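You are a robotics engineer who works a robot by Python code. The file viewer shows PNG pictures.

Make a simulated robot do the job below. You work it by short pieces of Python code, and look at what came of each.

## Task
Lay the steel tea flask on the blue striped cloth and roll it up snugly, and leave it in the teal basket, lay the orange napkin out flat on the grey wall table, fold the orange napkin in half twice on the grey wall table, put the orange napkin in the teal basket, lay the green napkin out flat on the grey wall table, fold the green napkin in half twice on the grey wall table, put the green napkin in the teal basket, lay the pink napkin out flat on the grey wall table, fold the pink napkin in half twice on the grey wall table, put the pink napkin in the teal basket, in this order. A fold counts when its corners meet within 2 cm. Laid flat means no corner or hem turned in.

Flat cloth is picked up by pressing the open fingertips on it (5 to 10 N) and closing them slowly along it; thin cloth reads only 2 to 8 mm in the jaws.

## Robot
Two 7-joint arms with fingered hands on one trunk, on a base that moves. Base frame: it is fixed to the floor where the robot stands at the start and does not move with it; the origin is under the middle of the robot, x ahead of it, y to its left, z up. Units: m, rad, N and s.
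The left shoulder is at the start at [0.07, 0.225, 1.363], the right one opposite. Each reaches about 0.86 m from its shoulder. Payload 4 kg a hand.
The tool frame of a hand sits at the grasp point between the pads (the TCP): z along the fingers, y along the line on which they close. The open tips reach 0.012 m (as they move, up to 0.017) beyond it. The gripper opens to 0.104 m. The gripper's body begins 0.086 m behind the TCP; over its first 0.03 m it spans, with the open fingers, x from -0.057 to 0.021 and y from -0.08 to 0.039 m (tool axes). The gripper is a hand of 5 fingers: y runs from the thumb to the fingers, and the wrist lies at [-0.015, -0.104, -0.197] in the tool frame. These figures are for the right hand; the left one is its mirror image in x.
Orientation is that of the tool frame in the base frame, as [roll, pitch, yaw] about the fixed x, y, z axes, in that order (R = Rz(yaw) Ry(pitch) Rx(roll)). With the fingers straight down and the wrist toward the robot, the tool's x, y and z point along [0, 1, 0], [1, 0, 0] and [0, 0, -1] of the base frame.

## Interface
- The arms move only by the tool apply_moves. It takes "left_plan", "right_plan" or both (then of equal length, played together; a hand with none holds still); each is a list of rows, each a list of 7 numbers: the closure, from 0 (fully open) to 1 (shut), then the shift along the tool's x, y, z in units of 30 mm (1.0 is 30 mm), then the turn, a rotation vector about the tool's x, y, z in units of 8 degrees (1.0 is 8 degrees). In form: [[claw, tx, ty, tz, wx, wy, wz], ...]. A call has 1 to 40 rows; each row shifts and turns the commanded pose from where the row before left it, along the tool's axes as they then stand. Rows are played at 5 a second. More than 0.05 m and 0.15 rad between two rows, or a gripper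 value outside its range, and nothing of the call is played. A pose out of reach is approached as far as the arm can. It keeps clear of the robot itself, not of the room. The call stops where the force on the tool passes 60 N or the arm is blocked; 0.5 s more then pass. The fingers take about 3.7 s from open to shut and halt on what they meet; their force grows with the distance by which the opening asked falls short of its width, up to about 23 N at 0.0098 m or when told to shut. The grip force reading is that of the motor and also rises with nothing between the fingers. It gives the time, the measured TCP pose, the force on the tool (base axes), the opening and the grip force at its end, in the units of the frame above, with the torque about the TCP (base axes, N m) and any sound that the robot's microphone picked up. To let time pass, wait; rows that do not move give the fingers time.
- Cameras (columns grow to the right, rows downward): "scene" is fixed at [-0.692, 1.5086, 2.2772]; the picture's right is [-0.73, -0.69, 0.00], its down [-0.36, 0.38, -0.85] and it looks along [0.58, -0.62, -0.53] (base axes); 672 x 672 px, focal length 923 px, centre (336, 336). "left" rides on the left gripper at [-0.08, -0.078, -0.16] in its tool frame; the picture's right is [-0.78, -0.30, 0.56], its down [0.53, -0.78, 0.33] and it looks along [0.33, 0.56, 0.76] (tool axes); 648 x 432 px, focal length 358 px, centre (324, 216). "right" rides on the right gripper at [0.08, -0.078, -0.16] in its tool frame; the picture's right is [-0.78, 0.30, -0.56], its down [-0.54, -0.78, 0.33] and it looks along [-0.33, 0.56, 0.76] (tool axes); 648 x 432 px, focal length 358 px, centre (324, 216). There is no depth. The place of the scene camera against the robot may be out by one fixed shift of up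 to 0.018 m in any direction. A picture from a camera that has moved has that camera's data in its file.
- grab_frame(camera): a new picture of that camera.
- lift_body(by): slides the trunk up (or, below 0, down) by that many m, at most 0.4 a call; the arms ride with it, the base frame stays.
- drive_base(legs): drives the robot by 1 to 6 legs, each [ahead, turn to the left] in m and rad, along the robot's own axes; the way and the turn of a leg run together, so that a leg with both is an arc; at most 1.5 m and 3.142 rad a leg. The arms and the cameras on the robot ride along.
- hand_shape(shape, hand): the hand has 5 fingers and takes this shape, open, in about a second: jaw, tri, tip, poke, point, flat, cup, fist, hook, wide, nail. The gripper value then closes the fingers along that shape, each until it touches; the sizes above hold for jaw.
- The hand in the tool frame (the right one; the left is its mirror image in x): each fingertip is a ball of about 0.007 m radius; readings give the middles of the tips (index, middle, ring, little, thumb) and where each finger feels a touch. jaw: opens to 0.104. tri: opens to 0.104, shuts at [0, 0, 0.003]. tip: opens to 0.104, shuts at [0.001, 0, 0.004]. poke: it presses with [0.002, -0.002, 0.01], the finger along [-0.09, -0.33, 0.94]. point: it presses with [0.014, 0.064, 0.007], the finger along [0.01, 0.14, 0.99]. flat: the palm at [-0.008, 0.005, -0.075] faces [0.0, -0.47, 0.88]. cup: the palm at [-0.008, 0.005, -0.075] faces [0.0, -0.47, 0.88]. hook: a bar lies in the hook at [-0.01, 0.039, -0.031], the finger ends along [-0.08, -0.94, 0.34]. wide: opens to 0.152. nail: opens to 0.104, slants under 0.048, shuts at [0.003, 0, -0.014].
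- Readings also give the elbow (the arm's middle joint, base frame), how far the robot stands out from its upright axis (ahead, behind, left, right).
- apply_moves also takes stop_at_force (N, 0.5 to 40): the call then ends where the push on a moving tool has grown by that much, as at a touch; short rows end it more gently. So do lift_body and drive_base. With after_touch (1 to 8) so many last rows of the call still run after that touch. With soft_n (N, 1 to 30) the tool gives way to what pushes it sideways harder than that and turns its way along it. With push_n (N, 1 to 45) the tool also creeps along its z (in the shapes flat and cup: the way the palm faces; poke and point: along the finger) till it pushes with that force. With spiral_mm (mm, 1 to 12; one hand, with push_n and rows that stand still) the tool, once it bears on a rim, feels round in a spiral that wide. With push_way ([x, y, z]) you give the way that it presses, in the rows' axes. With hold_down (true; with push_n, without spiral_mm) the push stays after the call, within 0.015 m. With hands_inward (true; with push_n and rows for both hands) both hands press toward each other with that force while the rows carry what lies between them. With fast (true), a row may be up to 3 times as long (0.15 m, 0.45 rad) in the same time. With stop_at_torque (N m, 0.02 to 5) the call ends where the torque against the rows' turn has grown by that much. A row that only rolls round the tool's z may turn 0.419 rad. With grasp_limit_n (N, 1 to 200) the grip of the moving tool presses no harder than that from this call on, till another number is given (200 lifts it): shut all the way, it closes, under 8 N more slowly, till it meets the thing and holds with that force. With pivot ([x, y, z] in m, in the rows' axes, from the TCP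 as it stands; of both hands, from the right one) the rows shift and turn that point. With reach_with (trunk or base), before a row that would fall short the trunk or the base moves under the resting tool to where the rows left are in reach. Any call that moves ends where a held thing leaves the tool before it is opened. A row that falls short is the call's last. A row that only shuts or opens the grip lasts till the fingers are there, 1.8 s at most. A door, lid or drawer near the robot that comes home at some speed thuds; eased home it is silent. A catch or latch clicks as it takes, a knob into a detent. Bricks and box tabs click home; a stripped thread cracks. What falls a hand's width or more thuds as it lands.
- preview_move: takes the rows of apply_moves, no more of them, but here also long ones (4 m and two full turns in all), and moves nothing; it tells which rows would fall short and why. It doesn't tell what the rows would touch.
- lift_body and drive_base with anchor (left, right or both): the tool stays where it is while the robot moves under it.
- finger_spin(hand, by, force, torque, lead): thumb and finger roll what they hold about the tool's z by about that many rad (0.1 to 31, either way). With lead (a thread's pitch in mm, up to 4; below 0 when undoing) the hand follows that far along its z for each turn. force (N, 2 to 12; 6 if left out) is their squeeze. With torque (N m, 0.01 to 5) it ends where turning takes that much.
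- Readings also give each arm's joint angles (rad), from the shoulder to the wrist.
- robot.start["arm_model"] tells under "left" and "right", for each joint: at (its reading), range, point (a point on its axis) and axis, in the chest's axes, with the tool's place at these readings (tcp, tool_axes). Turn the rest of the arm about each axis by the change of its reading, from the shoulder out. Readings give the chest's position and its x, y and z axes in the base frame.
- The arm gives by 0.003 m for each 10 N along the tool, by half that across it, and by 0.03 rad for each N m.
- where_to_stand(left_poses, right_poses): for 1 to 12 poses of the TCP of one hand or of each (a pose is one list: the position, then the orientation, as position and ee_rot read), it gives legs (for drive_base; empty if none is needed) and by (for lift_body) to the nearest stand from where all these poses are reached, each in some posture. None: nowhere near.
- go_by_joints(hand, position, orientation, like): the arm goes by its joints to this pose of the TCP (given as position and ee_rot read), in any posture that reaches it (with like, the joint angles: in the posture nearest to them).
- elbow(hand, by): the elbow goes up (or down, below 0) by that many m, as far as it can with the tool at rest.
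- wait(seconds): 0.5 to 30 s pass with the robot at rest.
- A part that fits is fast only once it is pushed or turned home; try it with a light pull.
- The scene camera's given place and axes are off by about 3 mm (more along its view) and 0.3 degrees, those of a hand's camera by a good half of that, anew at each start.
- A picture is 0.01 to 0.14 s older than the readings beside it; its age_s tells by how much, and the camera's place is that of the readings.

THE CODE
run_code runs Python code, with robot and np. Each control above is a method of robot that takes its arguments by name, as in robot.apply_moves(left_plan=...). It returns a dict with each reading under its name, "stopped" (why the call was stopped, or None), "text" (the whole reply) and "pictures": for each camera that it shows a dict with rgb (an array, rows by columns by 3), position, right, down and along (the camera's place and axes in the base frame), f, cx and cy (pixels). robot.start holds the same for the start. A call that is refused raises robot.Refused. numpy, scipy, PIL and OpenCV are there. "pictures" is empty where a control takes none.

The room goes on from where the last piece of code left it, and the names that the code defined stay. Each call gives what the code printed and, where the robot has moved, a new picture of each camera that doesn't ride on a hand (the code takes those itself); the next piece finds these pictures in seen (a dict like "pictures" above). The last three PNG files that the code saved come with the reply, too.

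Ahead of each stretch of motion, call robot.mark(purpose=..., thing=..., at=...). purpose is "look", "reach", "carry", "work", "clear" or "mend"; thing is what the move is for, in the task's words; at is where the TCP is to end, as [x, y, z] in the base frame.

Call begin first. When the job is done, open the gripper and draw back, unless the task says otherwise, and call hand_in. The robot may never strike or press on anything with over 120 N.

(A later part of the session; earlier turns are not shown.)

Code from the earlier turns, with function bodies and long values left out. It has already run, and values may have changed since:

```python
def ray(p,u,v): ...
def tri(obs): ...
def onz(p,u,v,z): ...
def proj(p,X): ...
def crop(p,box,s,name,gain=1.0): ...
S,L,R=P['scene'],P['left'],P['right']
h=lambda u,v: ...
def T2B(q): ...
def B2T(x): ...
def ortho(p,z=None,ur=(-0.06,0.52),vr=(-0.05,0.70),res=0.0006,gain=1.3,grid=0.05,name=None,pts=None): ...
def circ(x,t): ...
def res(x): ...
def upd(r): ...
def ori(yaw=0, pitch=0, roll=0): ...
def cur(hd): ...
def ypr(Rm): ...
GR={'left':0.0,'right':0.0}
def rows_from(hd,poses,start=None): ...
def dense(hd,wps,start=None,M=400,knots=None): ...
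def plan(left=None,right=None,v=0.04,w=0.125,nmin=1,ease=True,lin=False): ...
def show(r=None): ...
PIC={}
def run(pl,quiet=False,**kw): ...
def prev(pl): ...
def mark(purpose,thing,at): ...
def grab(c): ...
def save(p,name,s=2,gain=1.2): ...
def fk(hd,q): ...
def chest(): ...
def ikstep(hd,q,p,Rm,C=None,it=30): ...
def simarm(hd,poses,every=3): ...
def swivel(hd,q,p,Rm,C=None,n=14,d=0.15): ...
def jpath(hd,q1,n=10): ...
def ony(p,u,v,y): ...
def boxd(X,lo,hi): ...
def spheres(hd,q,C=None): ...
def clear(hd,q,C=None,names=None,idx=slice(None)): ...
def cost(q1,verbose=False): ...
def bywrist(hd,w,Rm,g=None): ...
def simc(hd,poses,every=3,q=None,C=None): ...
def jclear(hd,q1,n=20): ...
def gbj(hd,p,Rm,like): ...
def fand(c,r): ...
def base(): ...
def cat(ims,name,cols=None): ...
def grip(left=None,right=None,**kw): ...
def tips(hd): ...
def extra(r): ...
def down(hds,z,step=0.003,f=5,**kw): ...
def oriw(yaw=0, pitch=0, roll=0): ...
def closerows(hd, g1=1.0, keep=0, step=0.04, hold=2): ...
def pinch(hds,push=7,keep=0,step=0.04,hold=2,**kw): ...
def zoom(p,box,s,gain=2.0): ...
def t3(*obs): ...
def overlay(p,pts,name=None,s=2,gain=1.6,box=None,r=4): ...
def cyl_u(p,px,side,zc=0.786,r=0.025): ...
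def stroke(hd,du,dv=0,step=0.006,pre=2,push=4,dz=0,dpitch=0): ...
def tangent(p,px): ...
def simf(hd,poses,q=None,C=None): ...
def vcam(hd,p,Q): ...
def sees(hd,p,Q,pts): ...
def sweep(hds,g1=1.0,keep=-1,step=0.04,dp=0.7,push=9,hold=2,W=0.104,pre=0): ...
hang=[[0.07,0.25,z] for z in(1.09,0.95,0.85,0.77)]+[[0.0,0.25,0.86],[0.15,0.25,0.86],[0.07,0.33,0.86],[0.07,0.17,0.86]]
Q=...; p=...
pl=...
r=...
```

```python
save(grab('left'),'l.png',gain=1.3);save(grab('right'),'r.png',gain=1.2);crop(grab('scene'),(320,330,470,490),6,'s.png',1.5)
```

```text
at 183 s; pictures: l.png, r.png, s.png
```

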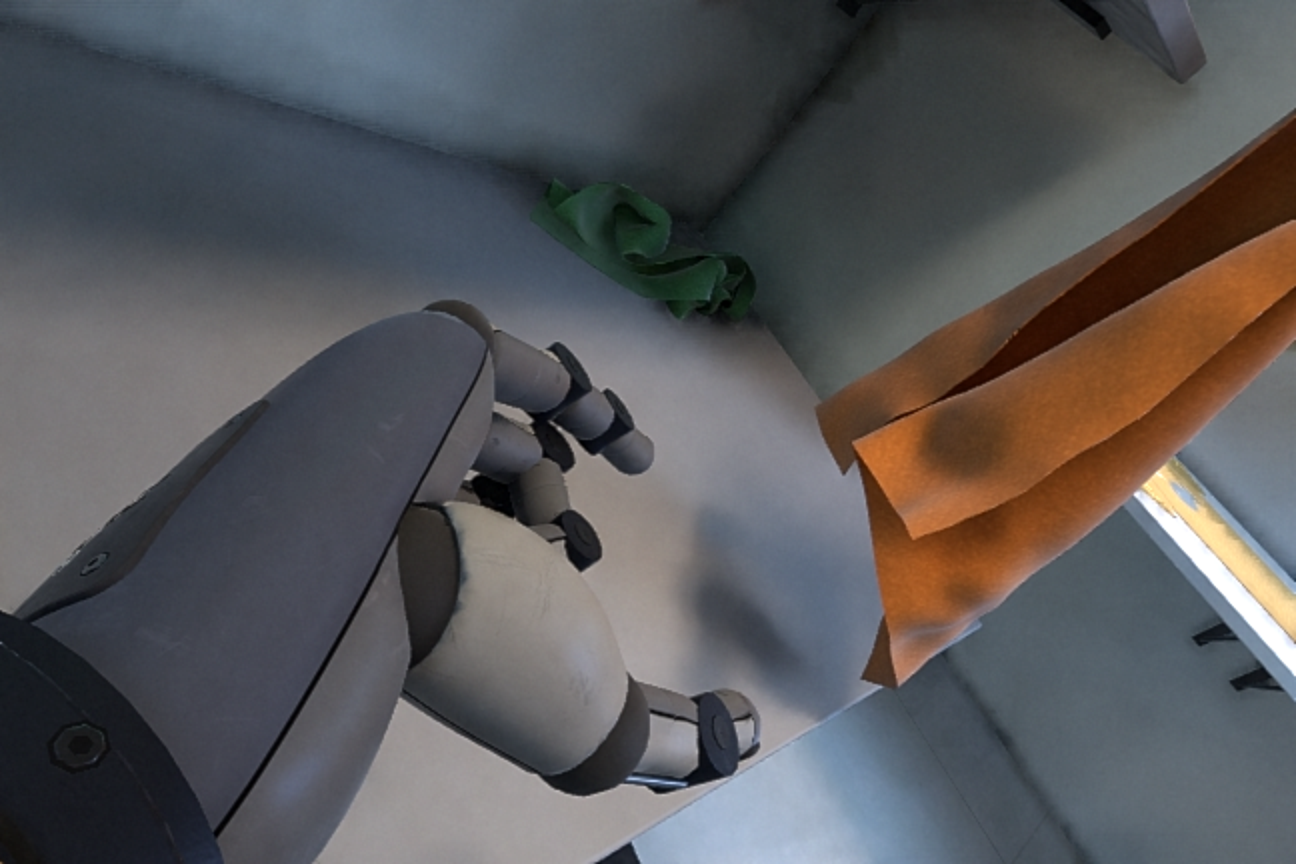

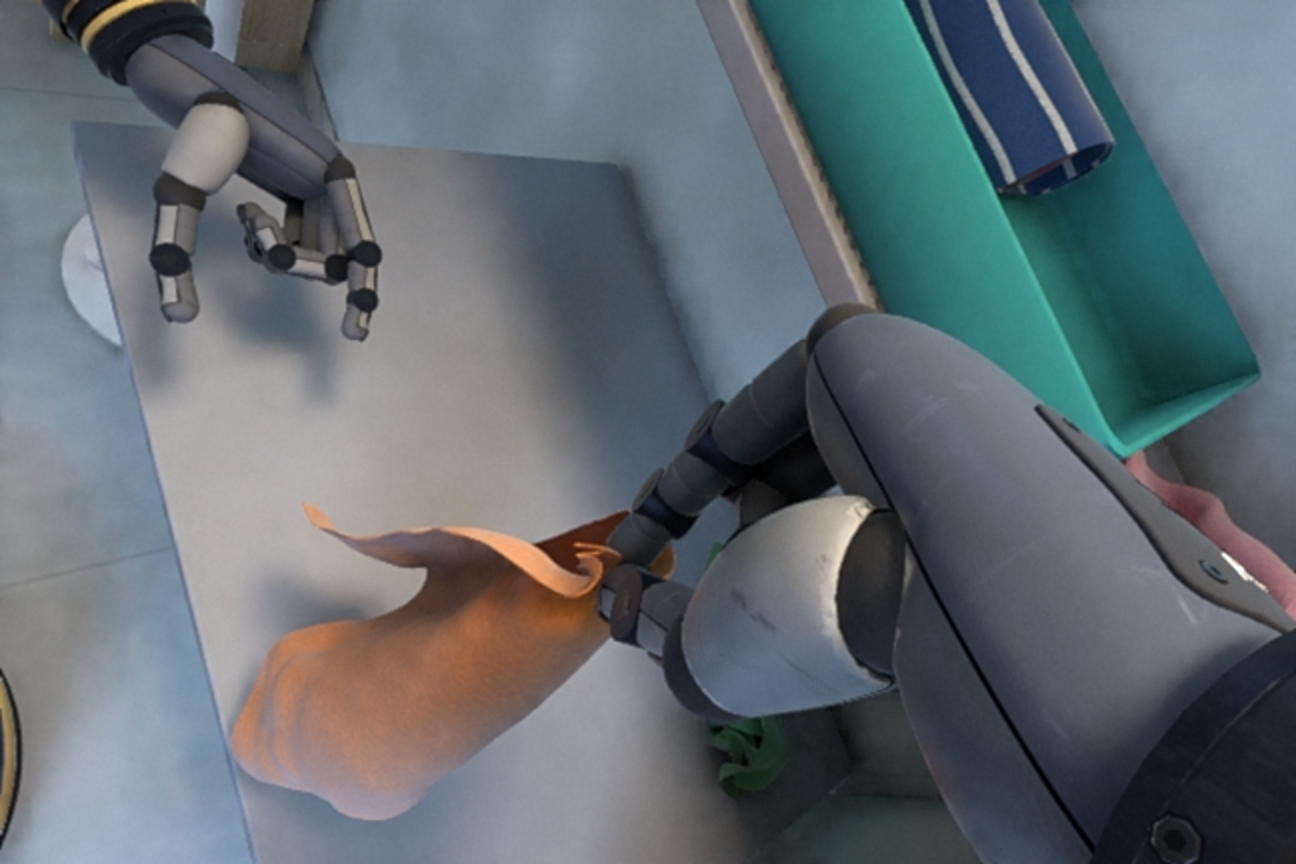

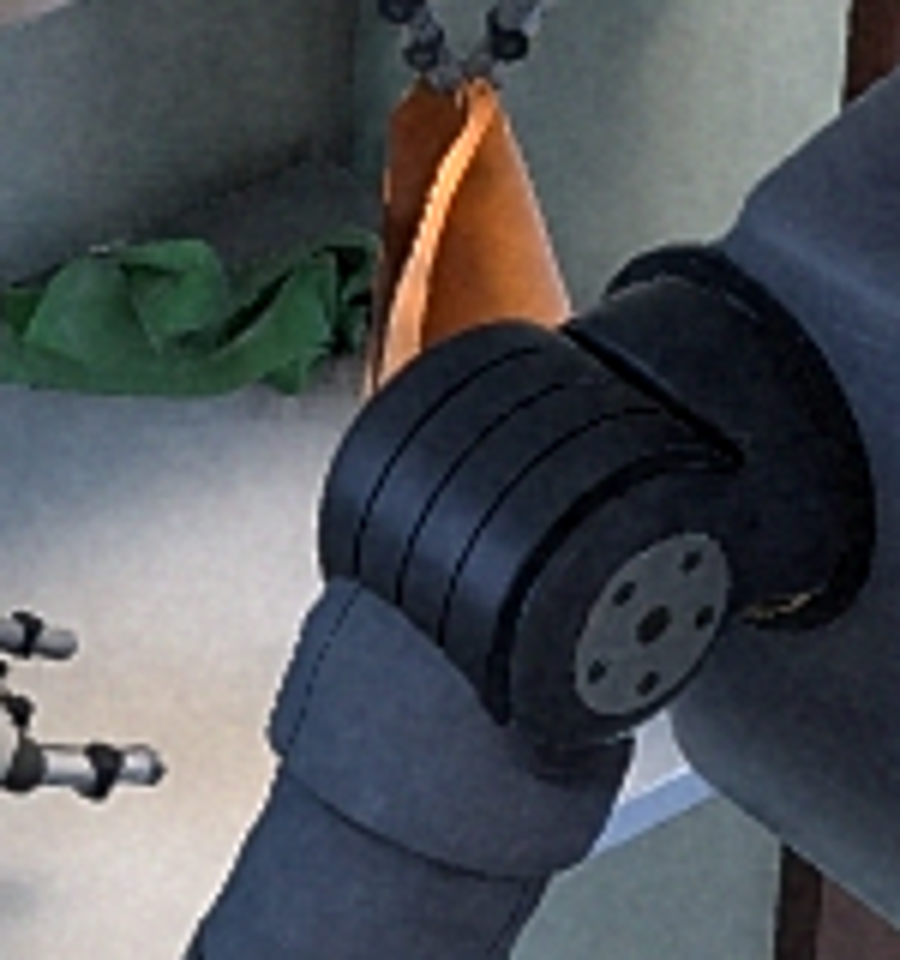

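```python
Lc,Rc=PIC['left'],PIC['right']
def epi(pa,px,pb,ts=(0.08,0.6),n=27):
    o,d=ray(pa,*h(*px));return [B2T(o+d*t) for t in np.linspace(*ts,n)]
print('D',t3((Lc,853,441),(Rc,303,501)),'fold',t3((Lc,912,539),(Rc,427,568)),'C',t3((Lc,862,679),(Rc,262,668)),t3((Lc,895,688),(Rc,232,742)))
def match(pa,px,pb,poly):
    # 3D point on ray of pa whose picture in pb lies on the polyline (2x pixels)
    o,d=ray(pa,*h(*px));t=np.linspace(0.08,0.7,3000);X=o+np.outer(t,d);uv=proj(pb,X)*2
    poly=np.array(poly,float);P_=np.concatenate([np.linspace(poly[i],poly[i+1],60) for i in range(len(poly)-1)])
    D=np.linalg.norm(uv[:,None]-P_[None],axis=2).min(1);i=D.argmin();return B2T(X[i]),round(D[i],1)
hemR=[(303,501),(330,528),(360,538),(430,528),(480,530),(530,545),(570,572)]
for px in[(900,418),(950,395),(1050,345),(1150,293),(1280,225)]:print(match(Lc,px,Rc,hemR))
hem2=[(303,501),(310,522),(350,548),(400,566),(427,568)]
for px in[(870,472),(890,505)]:print(match(Lc,px,Rc,hem2))
```

```text
D (array([0.0631, 0.3354, 0.9056]), array([0.0203, 0.0203])) fold (array([0.071 , 0.2843, 0.8911]), array([0.0231, 0.0231])) C (array([0.017 , 0.2655, 0.8129]), array([0.0048, 0.0048])) (array([0.0011, 0.2339, 0.8057]), array([0.0001, 0.0001]))
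(array([0.0882, 0.3016, 0.9169]), np.float64(0.4))
(array([0.0835, 0.2983, 0.937 ]), np.float64(0.3))
(array([0.0766, 0.2911, 0.9738]), np.float64(0.4))
(array([0.0711, 0.2843, 1.0066]), np.float64(0.2))
(array([0.0653, 0.2749, 1.0441]), np.float64(0.2))
(array([0.0811, 0.2912, 0.8882]), np.float64(0.2))
(array([0.0626, 0.3036, 0.8924]), np.float64(0.2))
at 183 s; pictures: none, as the robot has not moved
```

```python
print('D',t3((Lc,912,539),(Rc,303,501)),'fold',t3((Lc,853,441),(Rc,427,568)))
for px in[(960,522),(1020,494),(1100,443),(1200,368),(1280,302)]:print('hemA',match(Lc,px,Rc,hemR))
for px in[(870,472),(890,505),(900,520)]:print('hemC',match(Lc,px,Rc,hem2))
```

```text
D (array([0.0431, 0.3313, 0.9038]), array([0.0002, 0.0002])) fold (array([0.0977, 0.2847, 0.8872]), array([0.0007, 0.0007]))
hemA (array([0.0393, 0.3271, 0.9202]), np.float64(0.2))
hemA (array([0.0368, 0.319 , 0.9399]), np.float64(0.1))
hemA (array([0.0378, 0.3025, 0.9663]), np.float64(0.1))
hemA (array([0.0411, 0.2914, 1.0014]), np.float64(0.4))
hemA (array([0.0446, 0.2857, 1.0285]), np.float64(0.3))
hemC (array([0.0811, 0.2912, 0.8882]), np.float64(0.2))
hemC (array([0.0626, 0.3036, 0.8924]), np.float64(0.2))
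hemC (array([0.0542, 0.3115, 0.8956]), np.float64(0.2))
at 183 s; pictures: none, as the robot has not moved
```

```python
def frame(y,z):
    z=np.array(z,float);z/=np.linalg.norm(z);y=np.array(y,float);y-=z*(y@z);y/=np.linalg.norm(y);return np.stack([np.cross(y,z),y,z],1)
G=np.array([0.049,0.312,0.914]);Q=frame([0.98,0.17,0.1],[0.19,-0.89,-0.41]);print(ypr(Q))
T_=G-Q[:,2]*0.003
pl=plan(left=[(T_-Q[:,2]*0.06,Q,0.45),(T_,Q,0.5)],v=0.025,w=0.1)
simc('left',pl['left'],2)
if prev(pl):
    mark('reach','orange napkin',T_)
    r=run(pl)
    cat([zoom(grab('left'),(230,130,600,432),2.3,1.3),zoom(grab('right'),(60,130,400,432),2.3,1.2)],'z.png')
```

```text
[ -2.626   13.3563 -65.0277]
0 tcp [0.055 0.436 0.901] elb [-0.319  0.696  0.963] [ 0.01  0.45 -0.2   1.67  1.68 -0.91  0.01] 0.0 {}
2 tcp [0.041 0.408 0.932] elb [-0.359  0.696  0.963] [-0.13  0.45 -0.24  1.96  1.34 -0.67  0.33] 0.0001 {}
4 tcp [0.037 0.368 0.94 ] elb [-0.392  0.633  0.945] [-0.23  0.26 -0.27  2.09  0.79 -0.61  0.62] 0.0001 {}
6 tcp [0.046 0.325 0.921] elb [-0.383  0.595  0.937] [-0.2   0.14 -0.34  2.    0.69 -0.58  0.6 ] 0.0 {}
7 tcp [0.048 0.315 0.915] elb [-0.38   0.588  0.935] [-0.19  0.12 -0.36  1.97  0.67 -0.56  0.59] 0.0 {}
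left min clear {'wall': 0.341, 'back': 0.319, 'shelf': 0.164, 'basket': 0.186, 'table': 0.096, 'fan': 0.083}
8 rows: ['every row is in reach']
left p [0.0496 0.3148 0.9154] ypr [ -2.   13.2 -65.1] w 0.0517 gf 0.0 F [ 0.7 -1.1 -1.2] elb [-0.372  0.606  0.938] q [-0.178, 0.176, -0.414, 1.983, 0.6, -0.513, 0.703]
right p [0.07   0.2497 1.1099] ypr [45.1  0.1  0. ] w 0.0068 gf 22.9 F [ 0.3 -2.8  1. ] elb [-0.08  -0.093  1.157] q [1.1, 0.721, -0.855, 2.169, 1.166, -1.508, 0.463]
stopped None clock 185.4 chest [-0.3958  0.3305  1.2625]
 err left [0.0012 0.0001 0.0002] 0.5
at 185 s; pictures: scene, z.png
```

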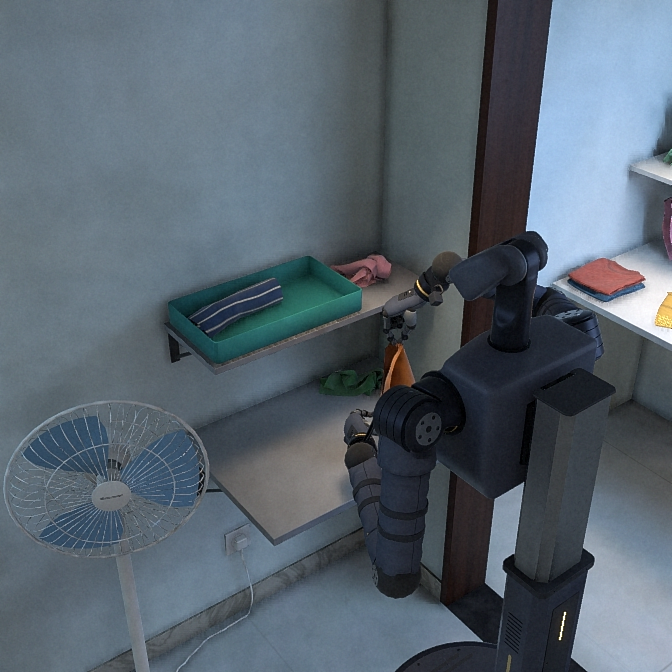

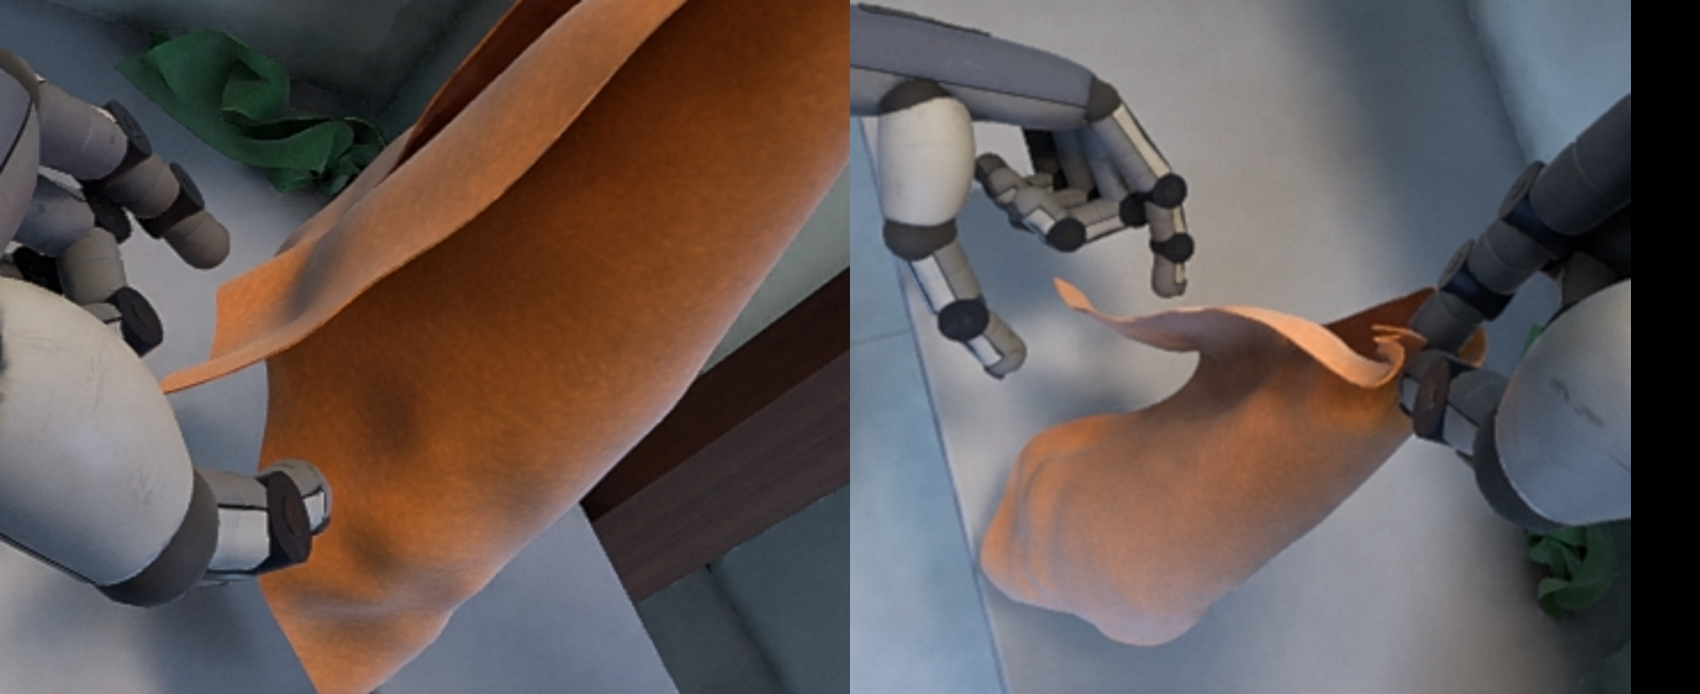

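```python
show()
pl_=grab('left'); pr_=grab('right')
save(pl_,'l.png',2); save(pr_,'r.png',2)
```

```text
left p [0.0496 0.3148 0.9154] ypr [ -2.   13.2 -65.1] w 0.0517 gf 0.0 F [ 0.7 -1.1 -1.2] elb [-0.372  0.606  0.938] q [-0.178, 0.176, -0.414, 1.983, 0.6, -0.513, 0.703]
right p [0.07   0.2497 1.1099] ypr [45.1  0.1  0. ] w 0.0068 gf 22.9 F [ 0.3 -2.8  1. ] elb [-0.08  -0.093  1.157] q [1.1, 0.721, -0.855, 2.169, 1.166, -1.508, 0.463]
stopped None clock 185.4 chest [-0.3958  0.3305  1.2625]
at 185 s; pictures: l.png, r.png
```

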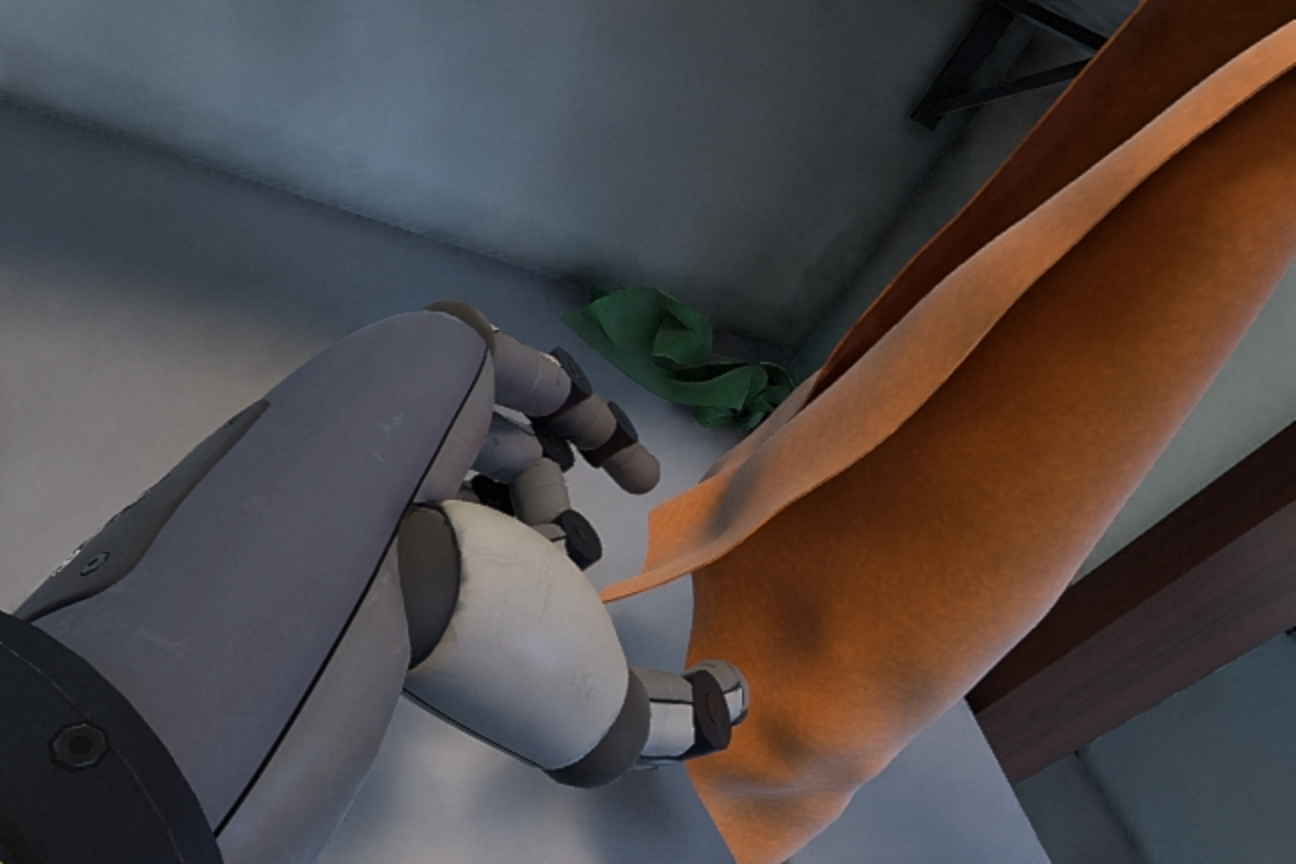

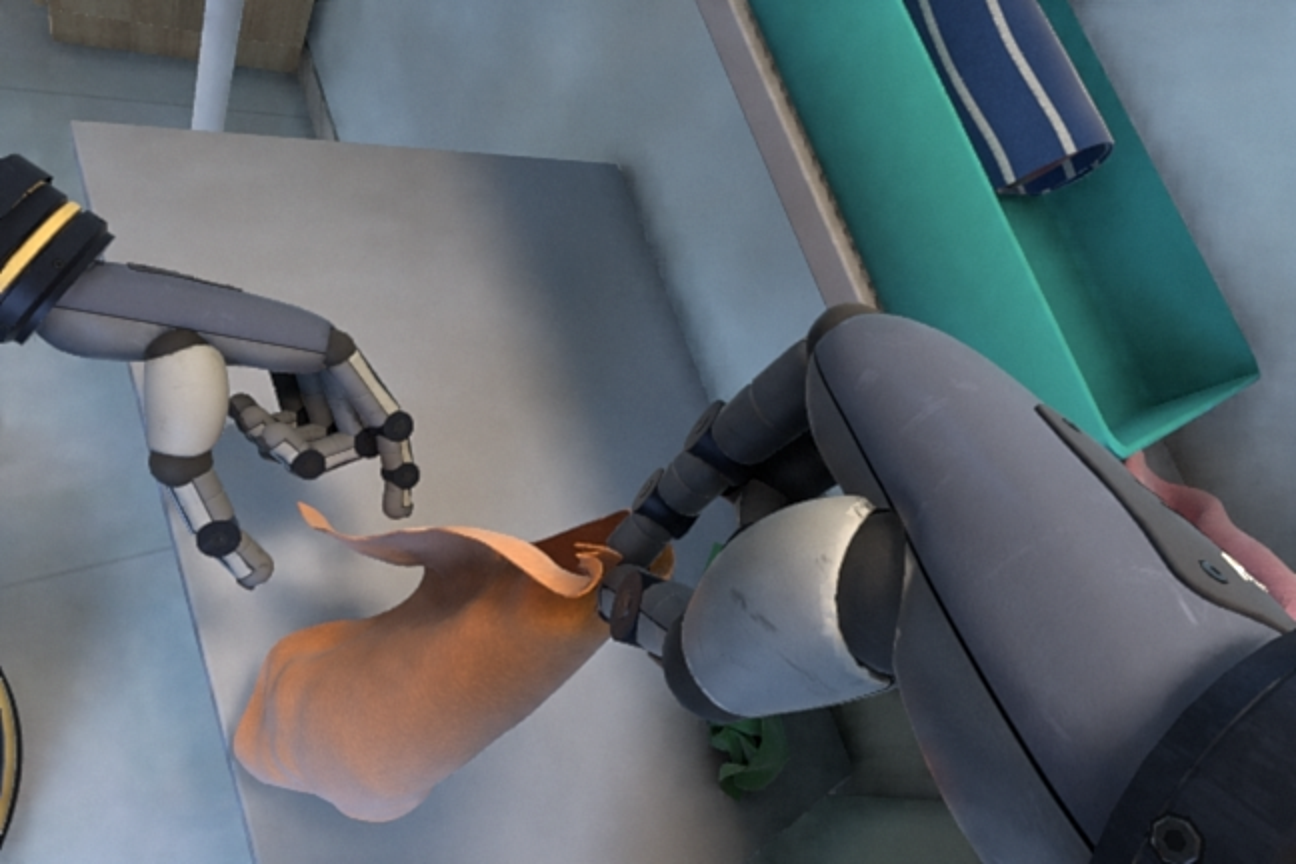

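```python
mark('reach','orange napkin',cur('left')[0])
r=grip(left=[0.7,0.85,1,1]);extra(r)
pl_=grab('left'); pr_=grab('right')
save(pl_,'l.png',2); save(pr_,'r.png',2)
```

```text
left p [0.0496 0.3146 0.9154] ypr [ -2.   13.2 -65.1] w 0.0 gf 22.9 F [1.8 0.9 0.2] elb [-0.372  0.606  0.938] q [-0.18, 0.176, -0.414, 1.983, 0.6, -0.513, 0.703]
right p [0.0699 0.2495 1.1099] ypr [45.1  0.1  0. ] w 0.0068 gf 22.2 F [ 0.2 -2.7  1.1] elb [-0.08  -0.093  1.157] q [1.1, 0.721, -0.855, 2.169, 1.166, -1.508, 0.463]
stopped None clock 188.3 chest [-0.3959  0.3303  1.2625]
['left_mean force: [0.82, -1.11, -1.0]', 'left_ft_torque: [-0.15, -0.16, 0.01]', 'left_shape: tip', 'left_fingertips: [[-0.0004, 0.006, 0.0049], [0.0092, -0.0046, -0.0482], [0.0245, -0.0069, -0.057], [0.036, -0.0082, -0.0631], [-0.0006, -0.0066, 0.0042]]', 'right_mean force: [-0.35, -2.66, 0.93]', 'right_ft_torque: [0.07, 0.33, 0.42]', 'right_shape: tip', 'right_fingertips: [[0.0016, 0.0068, 0.0023], [-0.008, -0.0026, -0.0593], [-0.0247, -0.0055, -0.0657], [-0.0369, -0.0064, -0.0705], [-0.0009, -0.006, 0.0006]]']
at 190 s; pictures: scene, l.png, r.png
```

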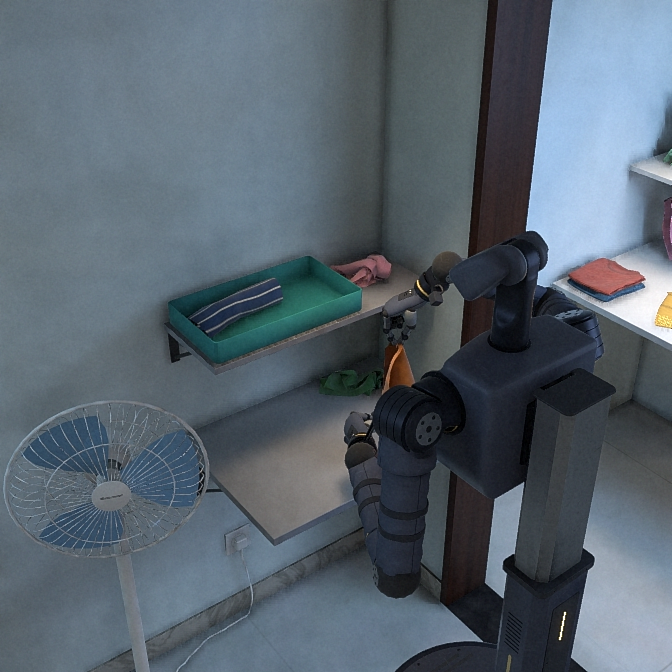

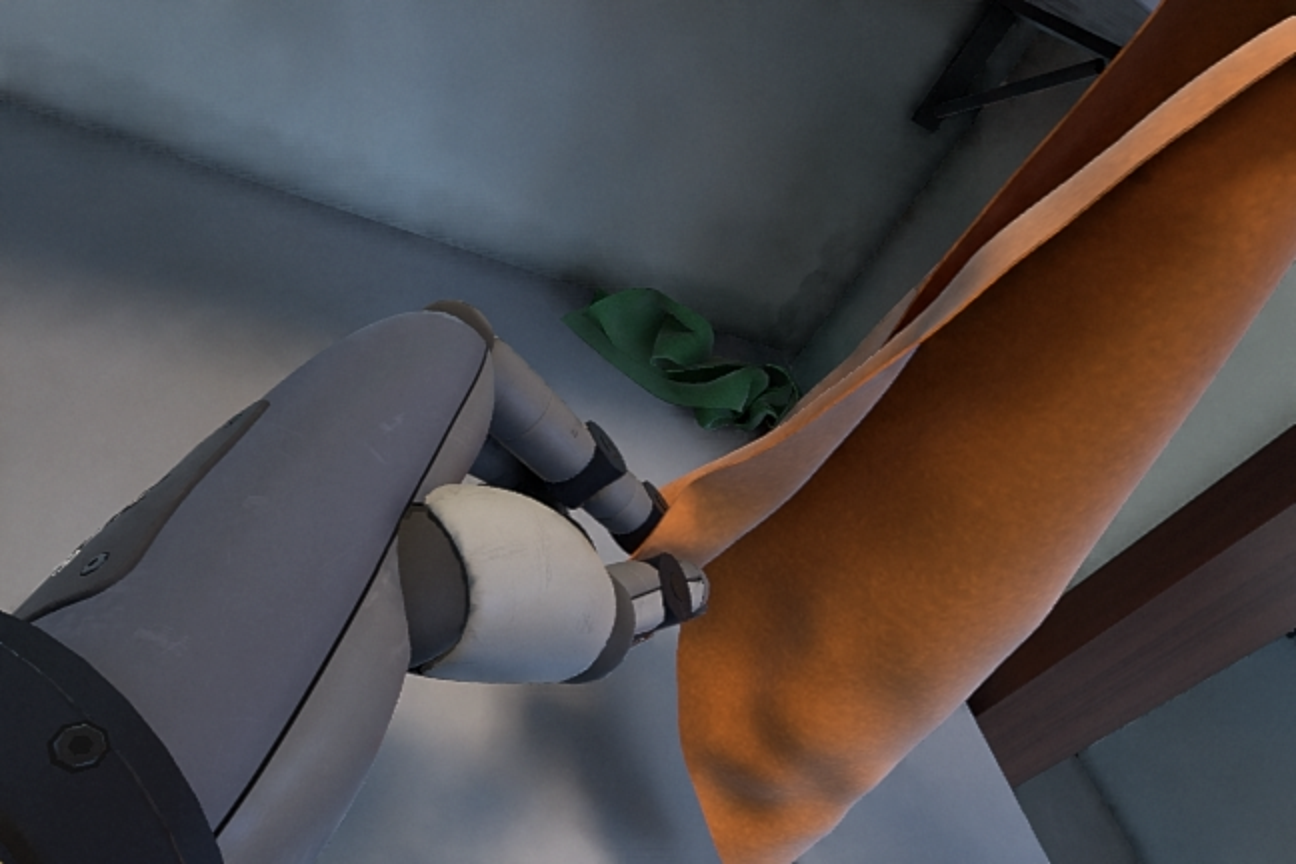

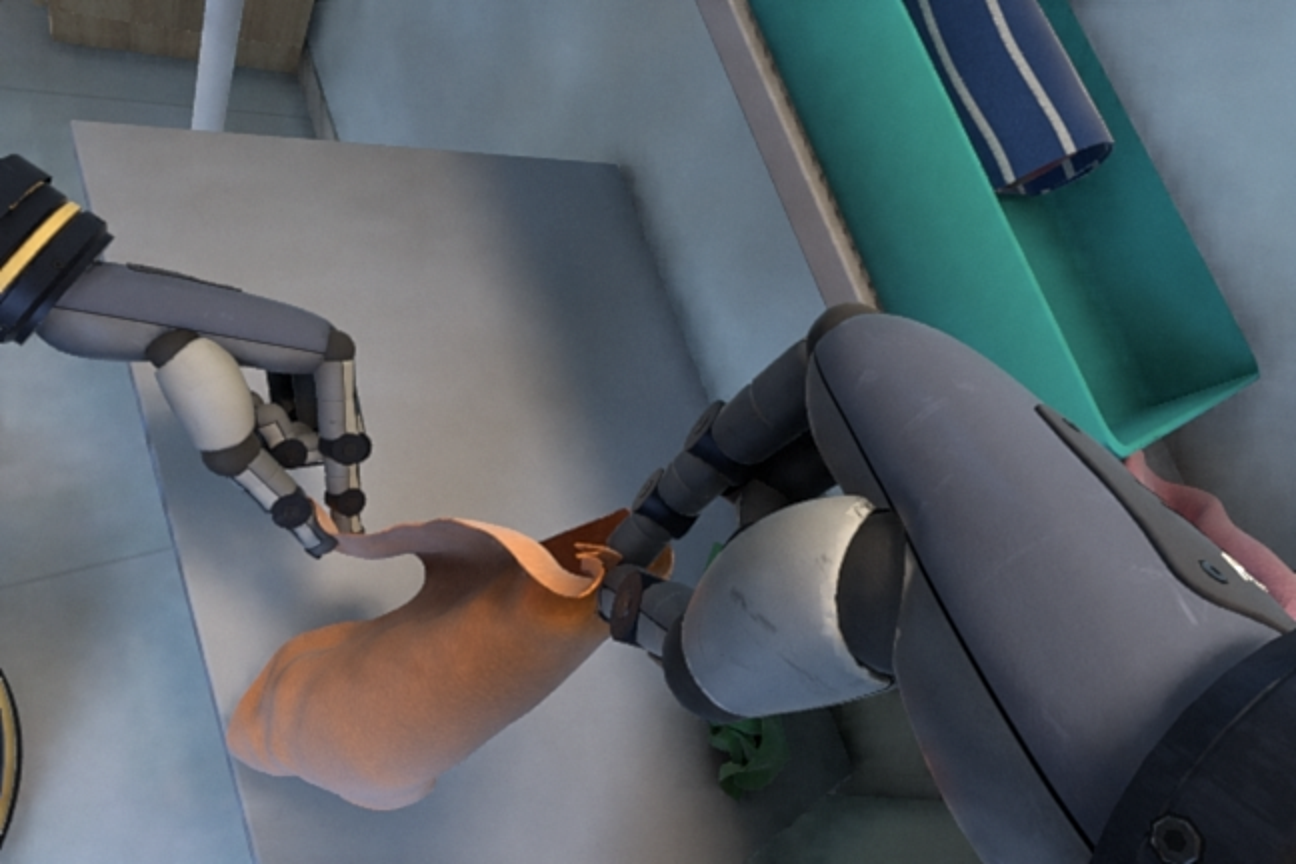

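```python
print(r['text'])
a=zoom(pl_,(280,210,400,330),7,1.4); b=zoom(pr_,(110,210,230,330),7,1.4)
cat([a,b],'z.png')
```

```text
clock: 188.3
left_position: [0.4584, 0.14, 0.9154]
left_ee_rot: [2.911, 1.137, 1.346]
left_ft_force: [1.9, 0.6, 0.2]
left_mean force: [0.82, -1.11, -1.0]
left_ft_torque: [-0.15, -0.16, 0.01]
left_width: 0.0
left_finger_force: 22.9
left_shape: tip
left_fingertips: [[-0.0004, 0.006, 0.0049], [0.0092, -0.0046, -0.0482], [0.0245, -0.0069, -0.057], [0.036, -0.0082, -0.0631], [-0.0006, -0.0066, 0.0042]]
left_joint angles: [-0.18, 0.176, -0.414, 1.983, 0.6, -0.513, 0.703]
left_elbow: [0.099, 0.506, 0.938]
right_position: [0.4661, 0.0722, 1.1099]
right_ee_rot: [3.14, 0.0, 2.168]
right_ft_force: [-0.3, -2.7, 1.1]
right_mean force: [-0.35, -2.66, 0.93]
right_ft_torque: [0.07, 0.33, 0.42]
right_width: 0.0068
right_finger_force: 22.2
right_shape: tip
right_fingertips: [[0.0016, 0.0068, 0.0023], [-0.008, -0.0026, -0.0593], [-0.0247, -0.0055, -0.0657], [-0.0369, -0.0064, -0.0705], [-0.0009, -0.006, 0.0006]]
right_joint angles: [1.1, 0.721, -0.855, 2.169, 1.166, -1.508, 0.463]
right_elbow: [0.254, -0.236, 1.157]
left joints allow a turn about the tool's z of: [5.236, -0.349]
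trunk travel left (down, up): [-0.758, 0.182]
robot x, y, heading: [0.0256, 0.2373, -0.162]
stands out: [0.52, 0.27, 0.34, 0.51]
chest position: [0.0239, 0.2394, 1.2625]
chest axes: [[0.9863, -0.1648, -0.0001], [0.1648, 0.9863, 0.0001], [0.0001, -0.0001, 1.0]]
at 190 s; pictures: z.png
```

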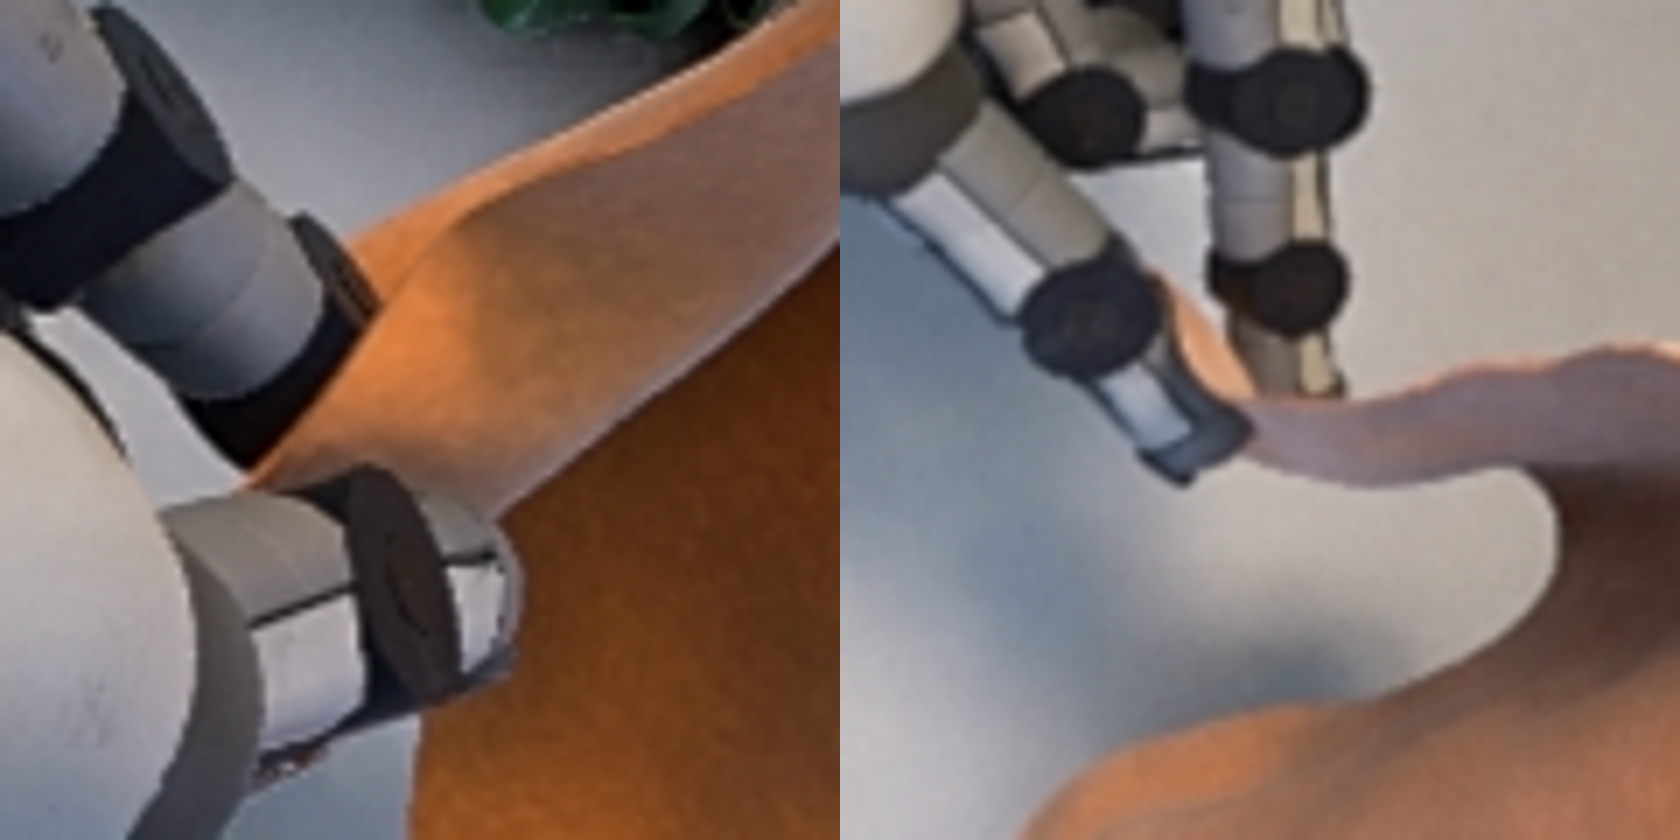

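```python
print([ (j['range']) for j in robot.start['arm_model']['left']['joints']] if 'joints' in robot.start['arm_model']['left'] else robot.start['arm_model']['left'])
Lw=[((0.01,0.385,0.915),ori(-6,0,-50)),((-0.03,0.46,0.895),ori(-10,-5,-32)),((-0.04,0.50,0.86),ori(-10,-5,-18))]
Rw=[((0.02,0.275,1.08),ori(35,0,8)),((-0.03,0.295,0.99),ori(22,-3,16)),((-0.04,0.305,0.86),ori(10,-5,22))]
pl=plan(left=Lw,right=Rw,v=0.025,w=0.11)
print([round(float(np.linalg.norm(a[0]-b[0])),3) for a,b in zip(pl['left'],pl['right'])])
prev(pl)
ql=simc('left',pl['left'],2);qr=simc('right',pl['right'],2)
```

```text
{'at': [1.93924, 0.82537, -1.16169, 1.65003, 1.39242, -1.78216, 0.7676], 'range': [[-1.15192, 2.96706], [-0.40143, 2.56563], [-2.56563, 2.56563], [0.03491, 2.51327], [-2.86234, 2.86234], [-2.00713, 2.00713], [-3.00197, 3.00197]], 'point': [[0.0624, 0.1544, -0.0005], [0.0624, 0.2244, -0.0004], [0.125, 0.2971, 0.0241], [0.2805, 0.4544, 0.0938], [0.3365, 0.4007, 0.1587], [0.4273, 0.2576, 0.2841], [0.4609, 0.2577, 0.2405]], 'axis': [[0.0, -1.0, -0.0004], [-0.3653, -0.0004, 0.9309], [-0.6314, -0.7347, -0.2481], [0.6072, -0.2695, -0.7474], [-0.4307, 0.6789, -0.5947], [-0.5493, -0.72, -0.4241], [-0.6098, -0.0016, 0.7926]], 'slides': [False, False, False, False, False, False, False], 'tcp': [0.5338, 0.2429, 0.0879], 'tool_axes': [[-0.0015, 1.0, 0.0009], [0.9999, 0.0015, 0.01], [0.01, 0.0009, -0.9999]]}
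[0.207, 0.206, 0.203, 0.199, 0.197, 0.194, 0.193, 0.191, 0.19, 0.189, 0.19, 0.191, 0.192, 0.194, 0.195]
15 rows: ['every row is in reach']
0 tcp [0.045 0.323 0.915] elb [-0.369  0.619  0.939] [-0.15  0.22 -0.41  1.99  0.63 -0.57  0.71] 0.0 {}
2 tcp [0.024 0.359 0.915] elb [-0.35   0.678  0.955] [-0.09  0.4  -0.4   2.08  0.75 -0.75  0.7 ] 0.0 {}
4 tcp [0.002 0.399 0.914] elb [-0.338  0.727  0.979] [-0.05  0.57 -0.39  2.15  0.84 -0.89  0.68] 0.0 {}
6 tcp [-0.018  0.434  0.905] elb [-0.344  0.757  1.   ] [-0.08  0.68 -0.37  2.2   0.85 -0.96  0.65] 0.0 {}
8 tcp [-0.03   0.461  0.894] elb [-0.343  0.776  1.015] [-0.08  0.75 -0.37  2.23  0.84 -1.02  0.63] 0.0 {}
10 tcp [-0.036  0.48   0.883] elb [-0.35   0.784  1.023] [-0.11  0.78 -0.37  2.25  0.76 -1.04  0.63] 0.0 {}
12 tcp [-0.039  0.494  0.87 ] elb [-0.354  0.786  1.025] [-0.12  0.79 -0.38  2.25  0.67 -1.06  0.63] 0.0 {}
14 tcp [-0.04  0.5   0.86] elb [-0.355  0.783  1.022] [-0.13  0.78 -0.4   2.25  0.6  -1.08  0.63] 0.0001 {}
left min clear {'wall': 0.349, 'back': 0.347, 'shelf': 0.176, 'basket': 0.198, 'table': 0.083, 'fan': 0.161}
0 tcp [0.064 0.253 1.109] elb [-0.085 -0.091  1.155] [ 1.1   0.71 -0.86  2.16  1.16 -1.51  0.49] 0.0 {'shelf': 0.074}
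2 tcp [0.038 0.267 1.095] elb [-0.09  -0.09   1.142] [ 1.04  0.7  -0.87  2.25  1.1  -1.52  0.67] 0.0 {}
4 tcp [0.01  0.279 1.07 ] elb [-0.101 -0.089  1.121] [ 0.95  0.7  -0.9   2.34  1.   -1.52  0.86] 0.0 {}
6 tcp [-0.015  0.288  1.031] elb [-0.12  -0.089  1.095] [ 0.84  0.7  -0.95  2.4   0.85 -1.49  1.  ] 0.0 {}
8 tcp [-0.03   0.295  0.988] elb [-0.145 -0.091  1.069] [ 0.7   0.71 -1.01  2.41  0.68 -1.44  1.1 ] 0.0 {}
10 tcp [-0.036  0.3    0.942] elb [-0.173 -0.093  1.048] [ 0.57  0.71 -1.07  2.37  0.51 -1.34  1.16] 0.0 {}
12 tcp [-0.039  0.304  0.895] elb [-0.199 -0.092  1.031] [ 0.45  0.71 -1.1   2.29  0.37 -1.23  1.21] 0.0 {}
14 tcp [-0.04   0.305  0.86 ] elb [-0.216 -0.09   1.021] [ 0.38  0.7  -1.12  2.22  0.29 -1.13  1.25] 0.0 {}
right min clear {'wall': 0.108, 'back': 0.316, 'shelf': 0.074, 'basket': 0.081, 'table': 0.082, 'fan': 0.439}
at 191 s; pictures: scene
```

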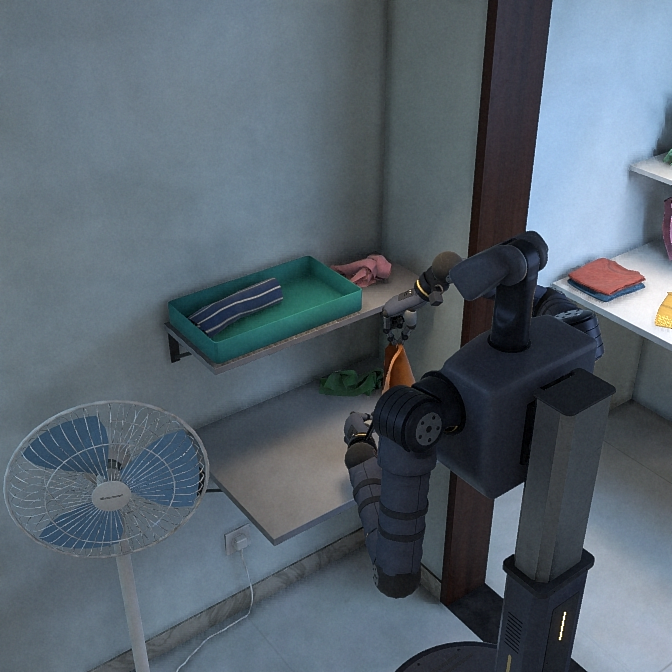

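```python
Lw=[((0.0,0.38,0.918),ori(-6,-2,-50)),((-0.045,0.455,0.90),ori(-10,-8,-32)),((-0.05,0.50,0.86),ori(-10,-8,-18))]
Rw=[((0.01,0.272,1.085),ori(35,-3,8)),((-0.045,0.293,0.995),ori(22,-8,16)),((-0.05,0.305,0.86),ori(10,-8,22))]
pl=plan(left=Lw,right=Rw,v=0.025,w=0.11)
print([round(float(np.linalg.norm(a[0]-b[0])),3) for a,b in zip(pl['left'],pl['right'])])
if prev(pl):
    mark('work','orange napkin',(-0.05,0.40,0.86))
    r=run(pl)
    pl_=grab('left'); pr_=grab('right')
    save(pl_,'l.png',2); save(pr_,'r.png',2)
```

```text
[0.206, 0.205, 0.202, 0.2, 0.197, 0.194, 0.191, 0.189, 0.188, 0.187, 0.188, 0.189, 0.191, 0.194, 0.195]
15 rows: ['every row is in reach']
left p [-0.0494  0.5007  0.8604] ypr [-10.1  -8.  -17.8] w 0.0 gf 23.5 F [-0.3 -0.6  0.9] elb [-0.349  0.79   1.028] q [-0.127, 0.808, -0.414, 2.278, 0.627, -1.122, 0.642]
right p [-0.0512  0.3049  0.8591] ypr [ 9.8 -8.2 21.8] w 0.0034 gf 22.5 F [-1.  -1.4  1.5] elb [-0.207 -0.093  1.025] q [0.398, 0.714, -1.145, 2.243, 0.33, -1.164, 1.265]
stopped None clock 194.0 chest [-0.3958  0.3301  1.2624]
 err left [0.0006 0.0007 0.0004] 0.2
 err right [-0.0012 -0.0001 -0.0009] 0.3
at 195 s; pictures: scene, l.png, r.png
```

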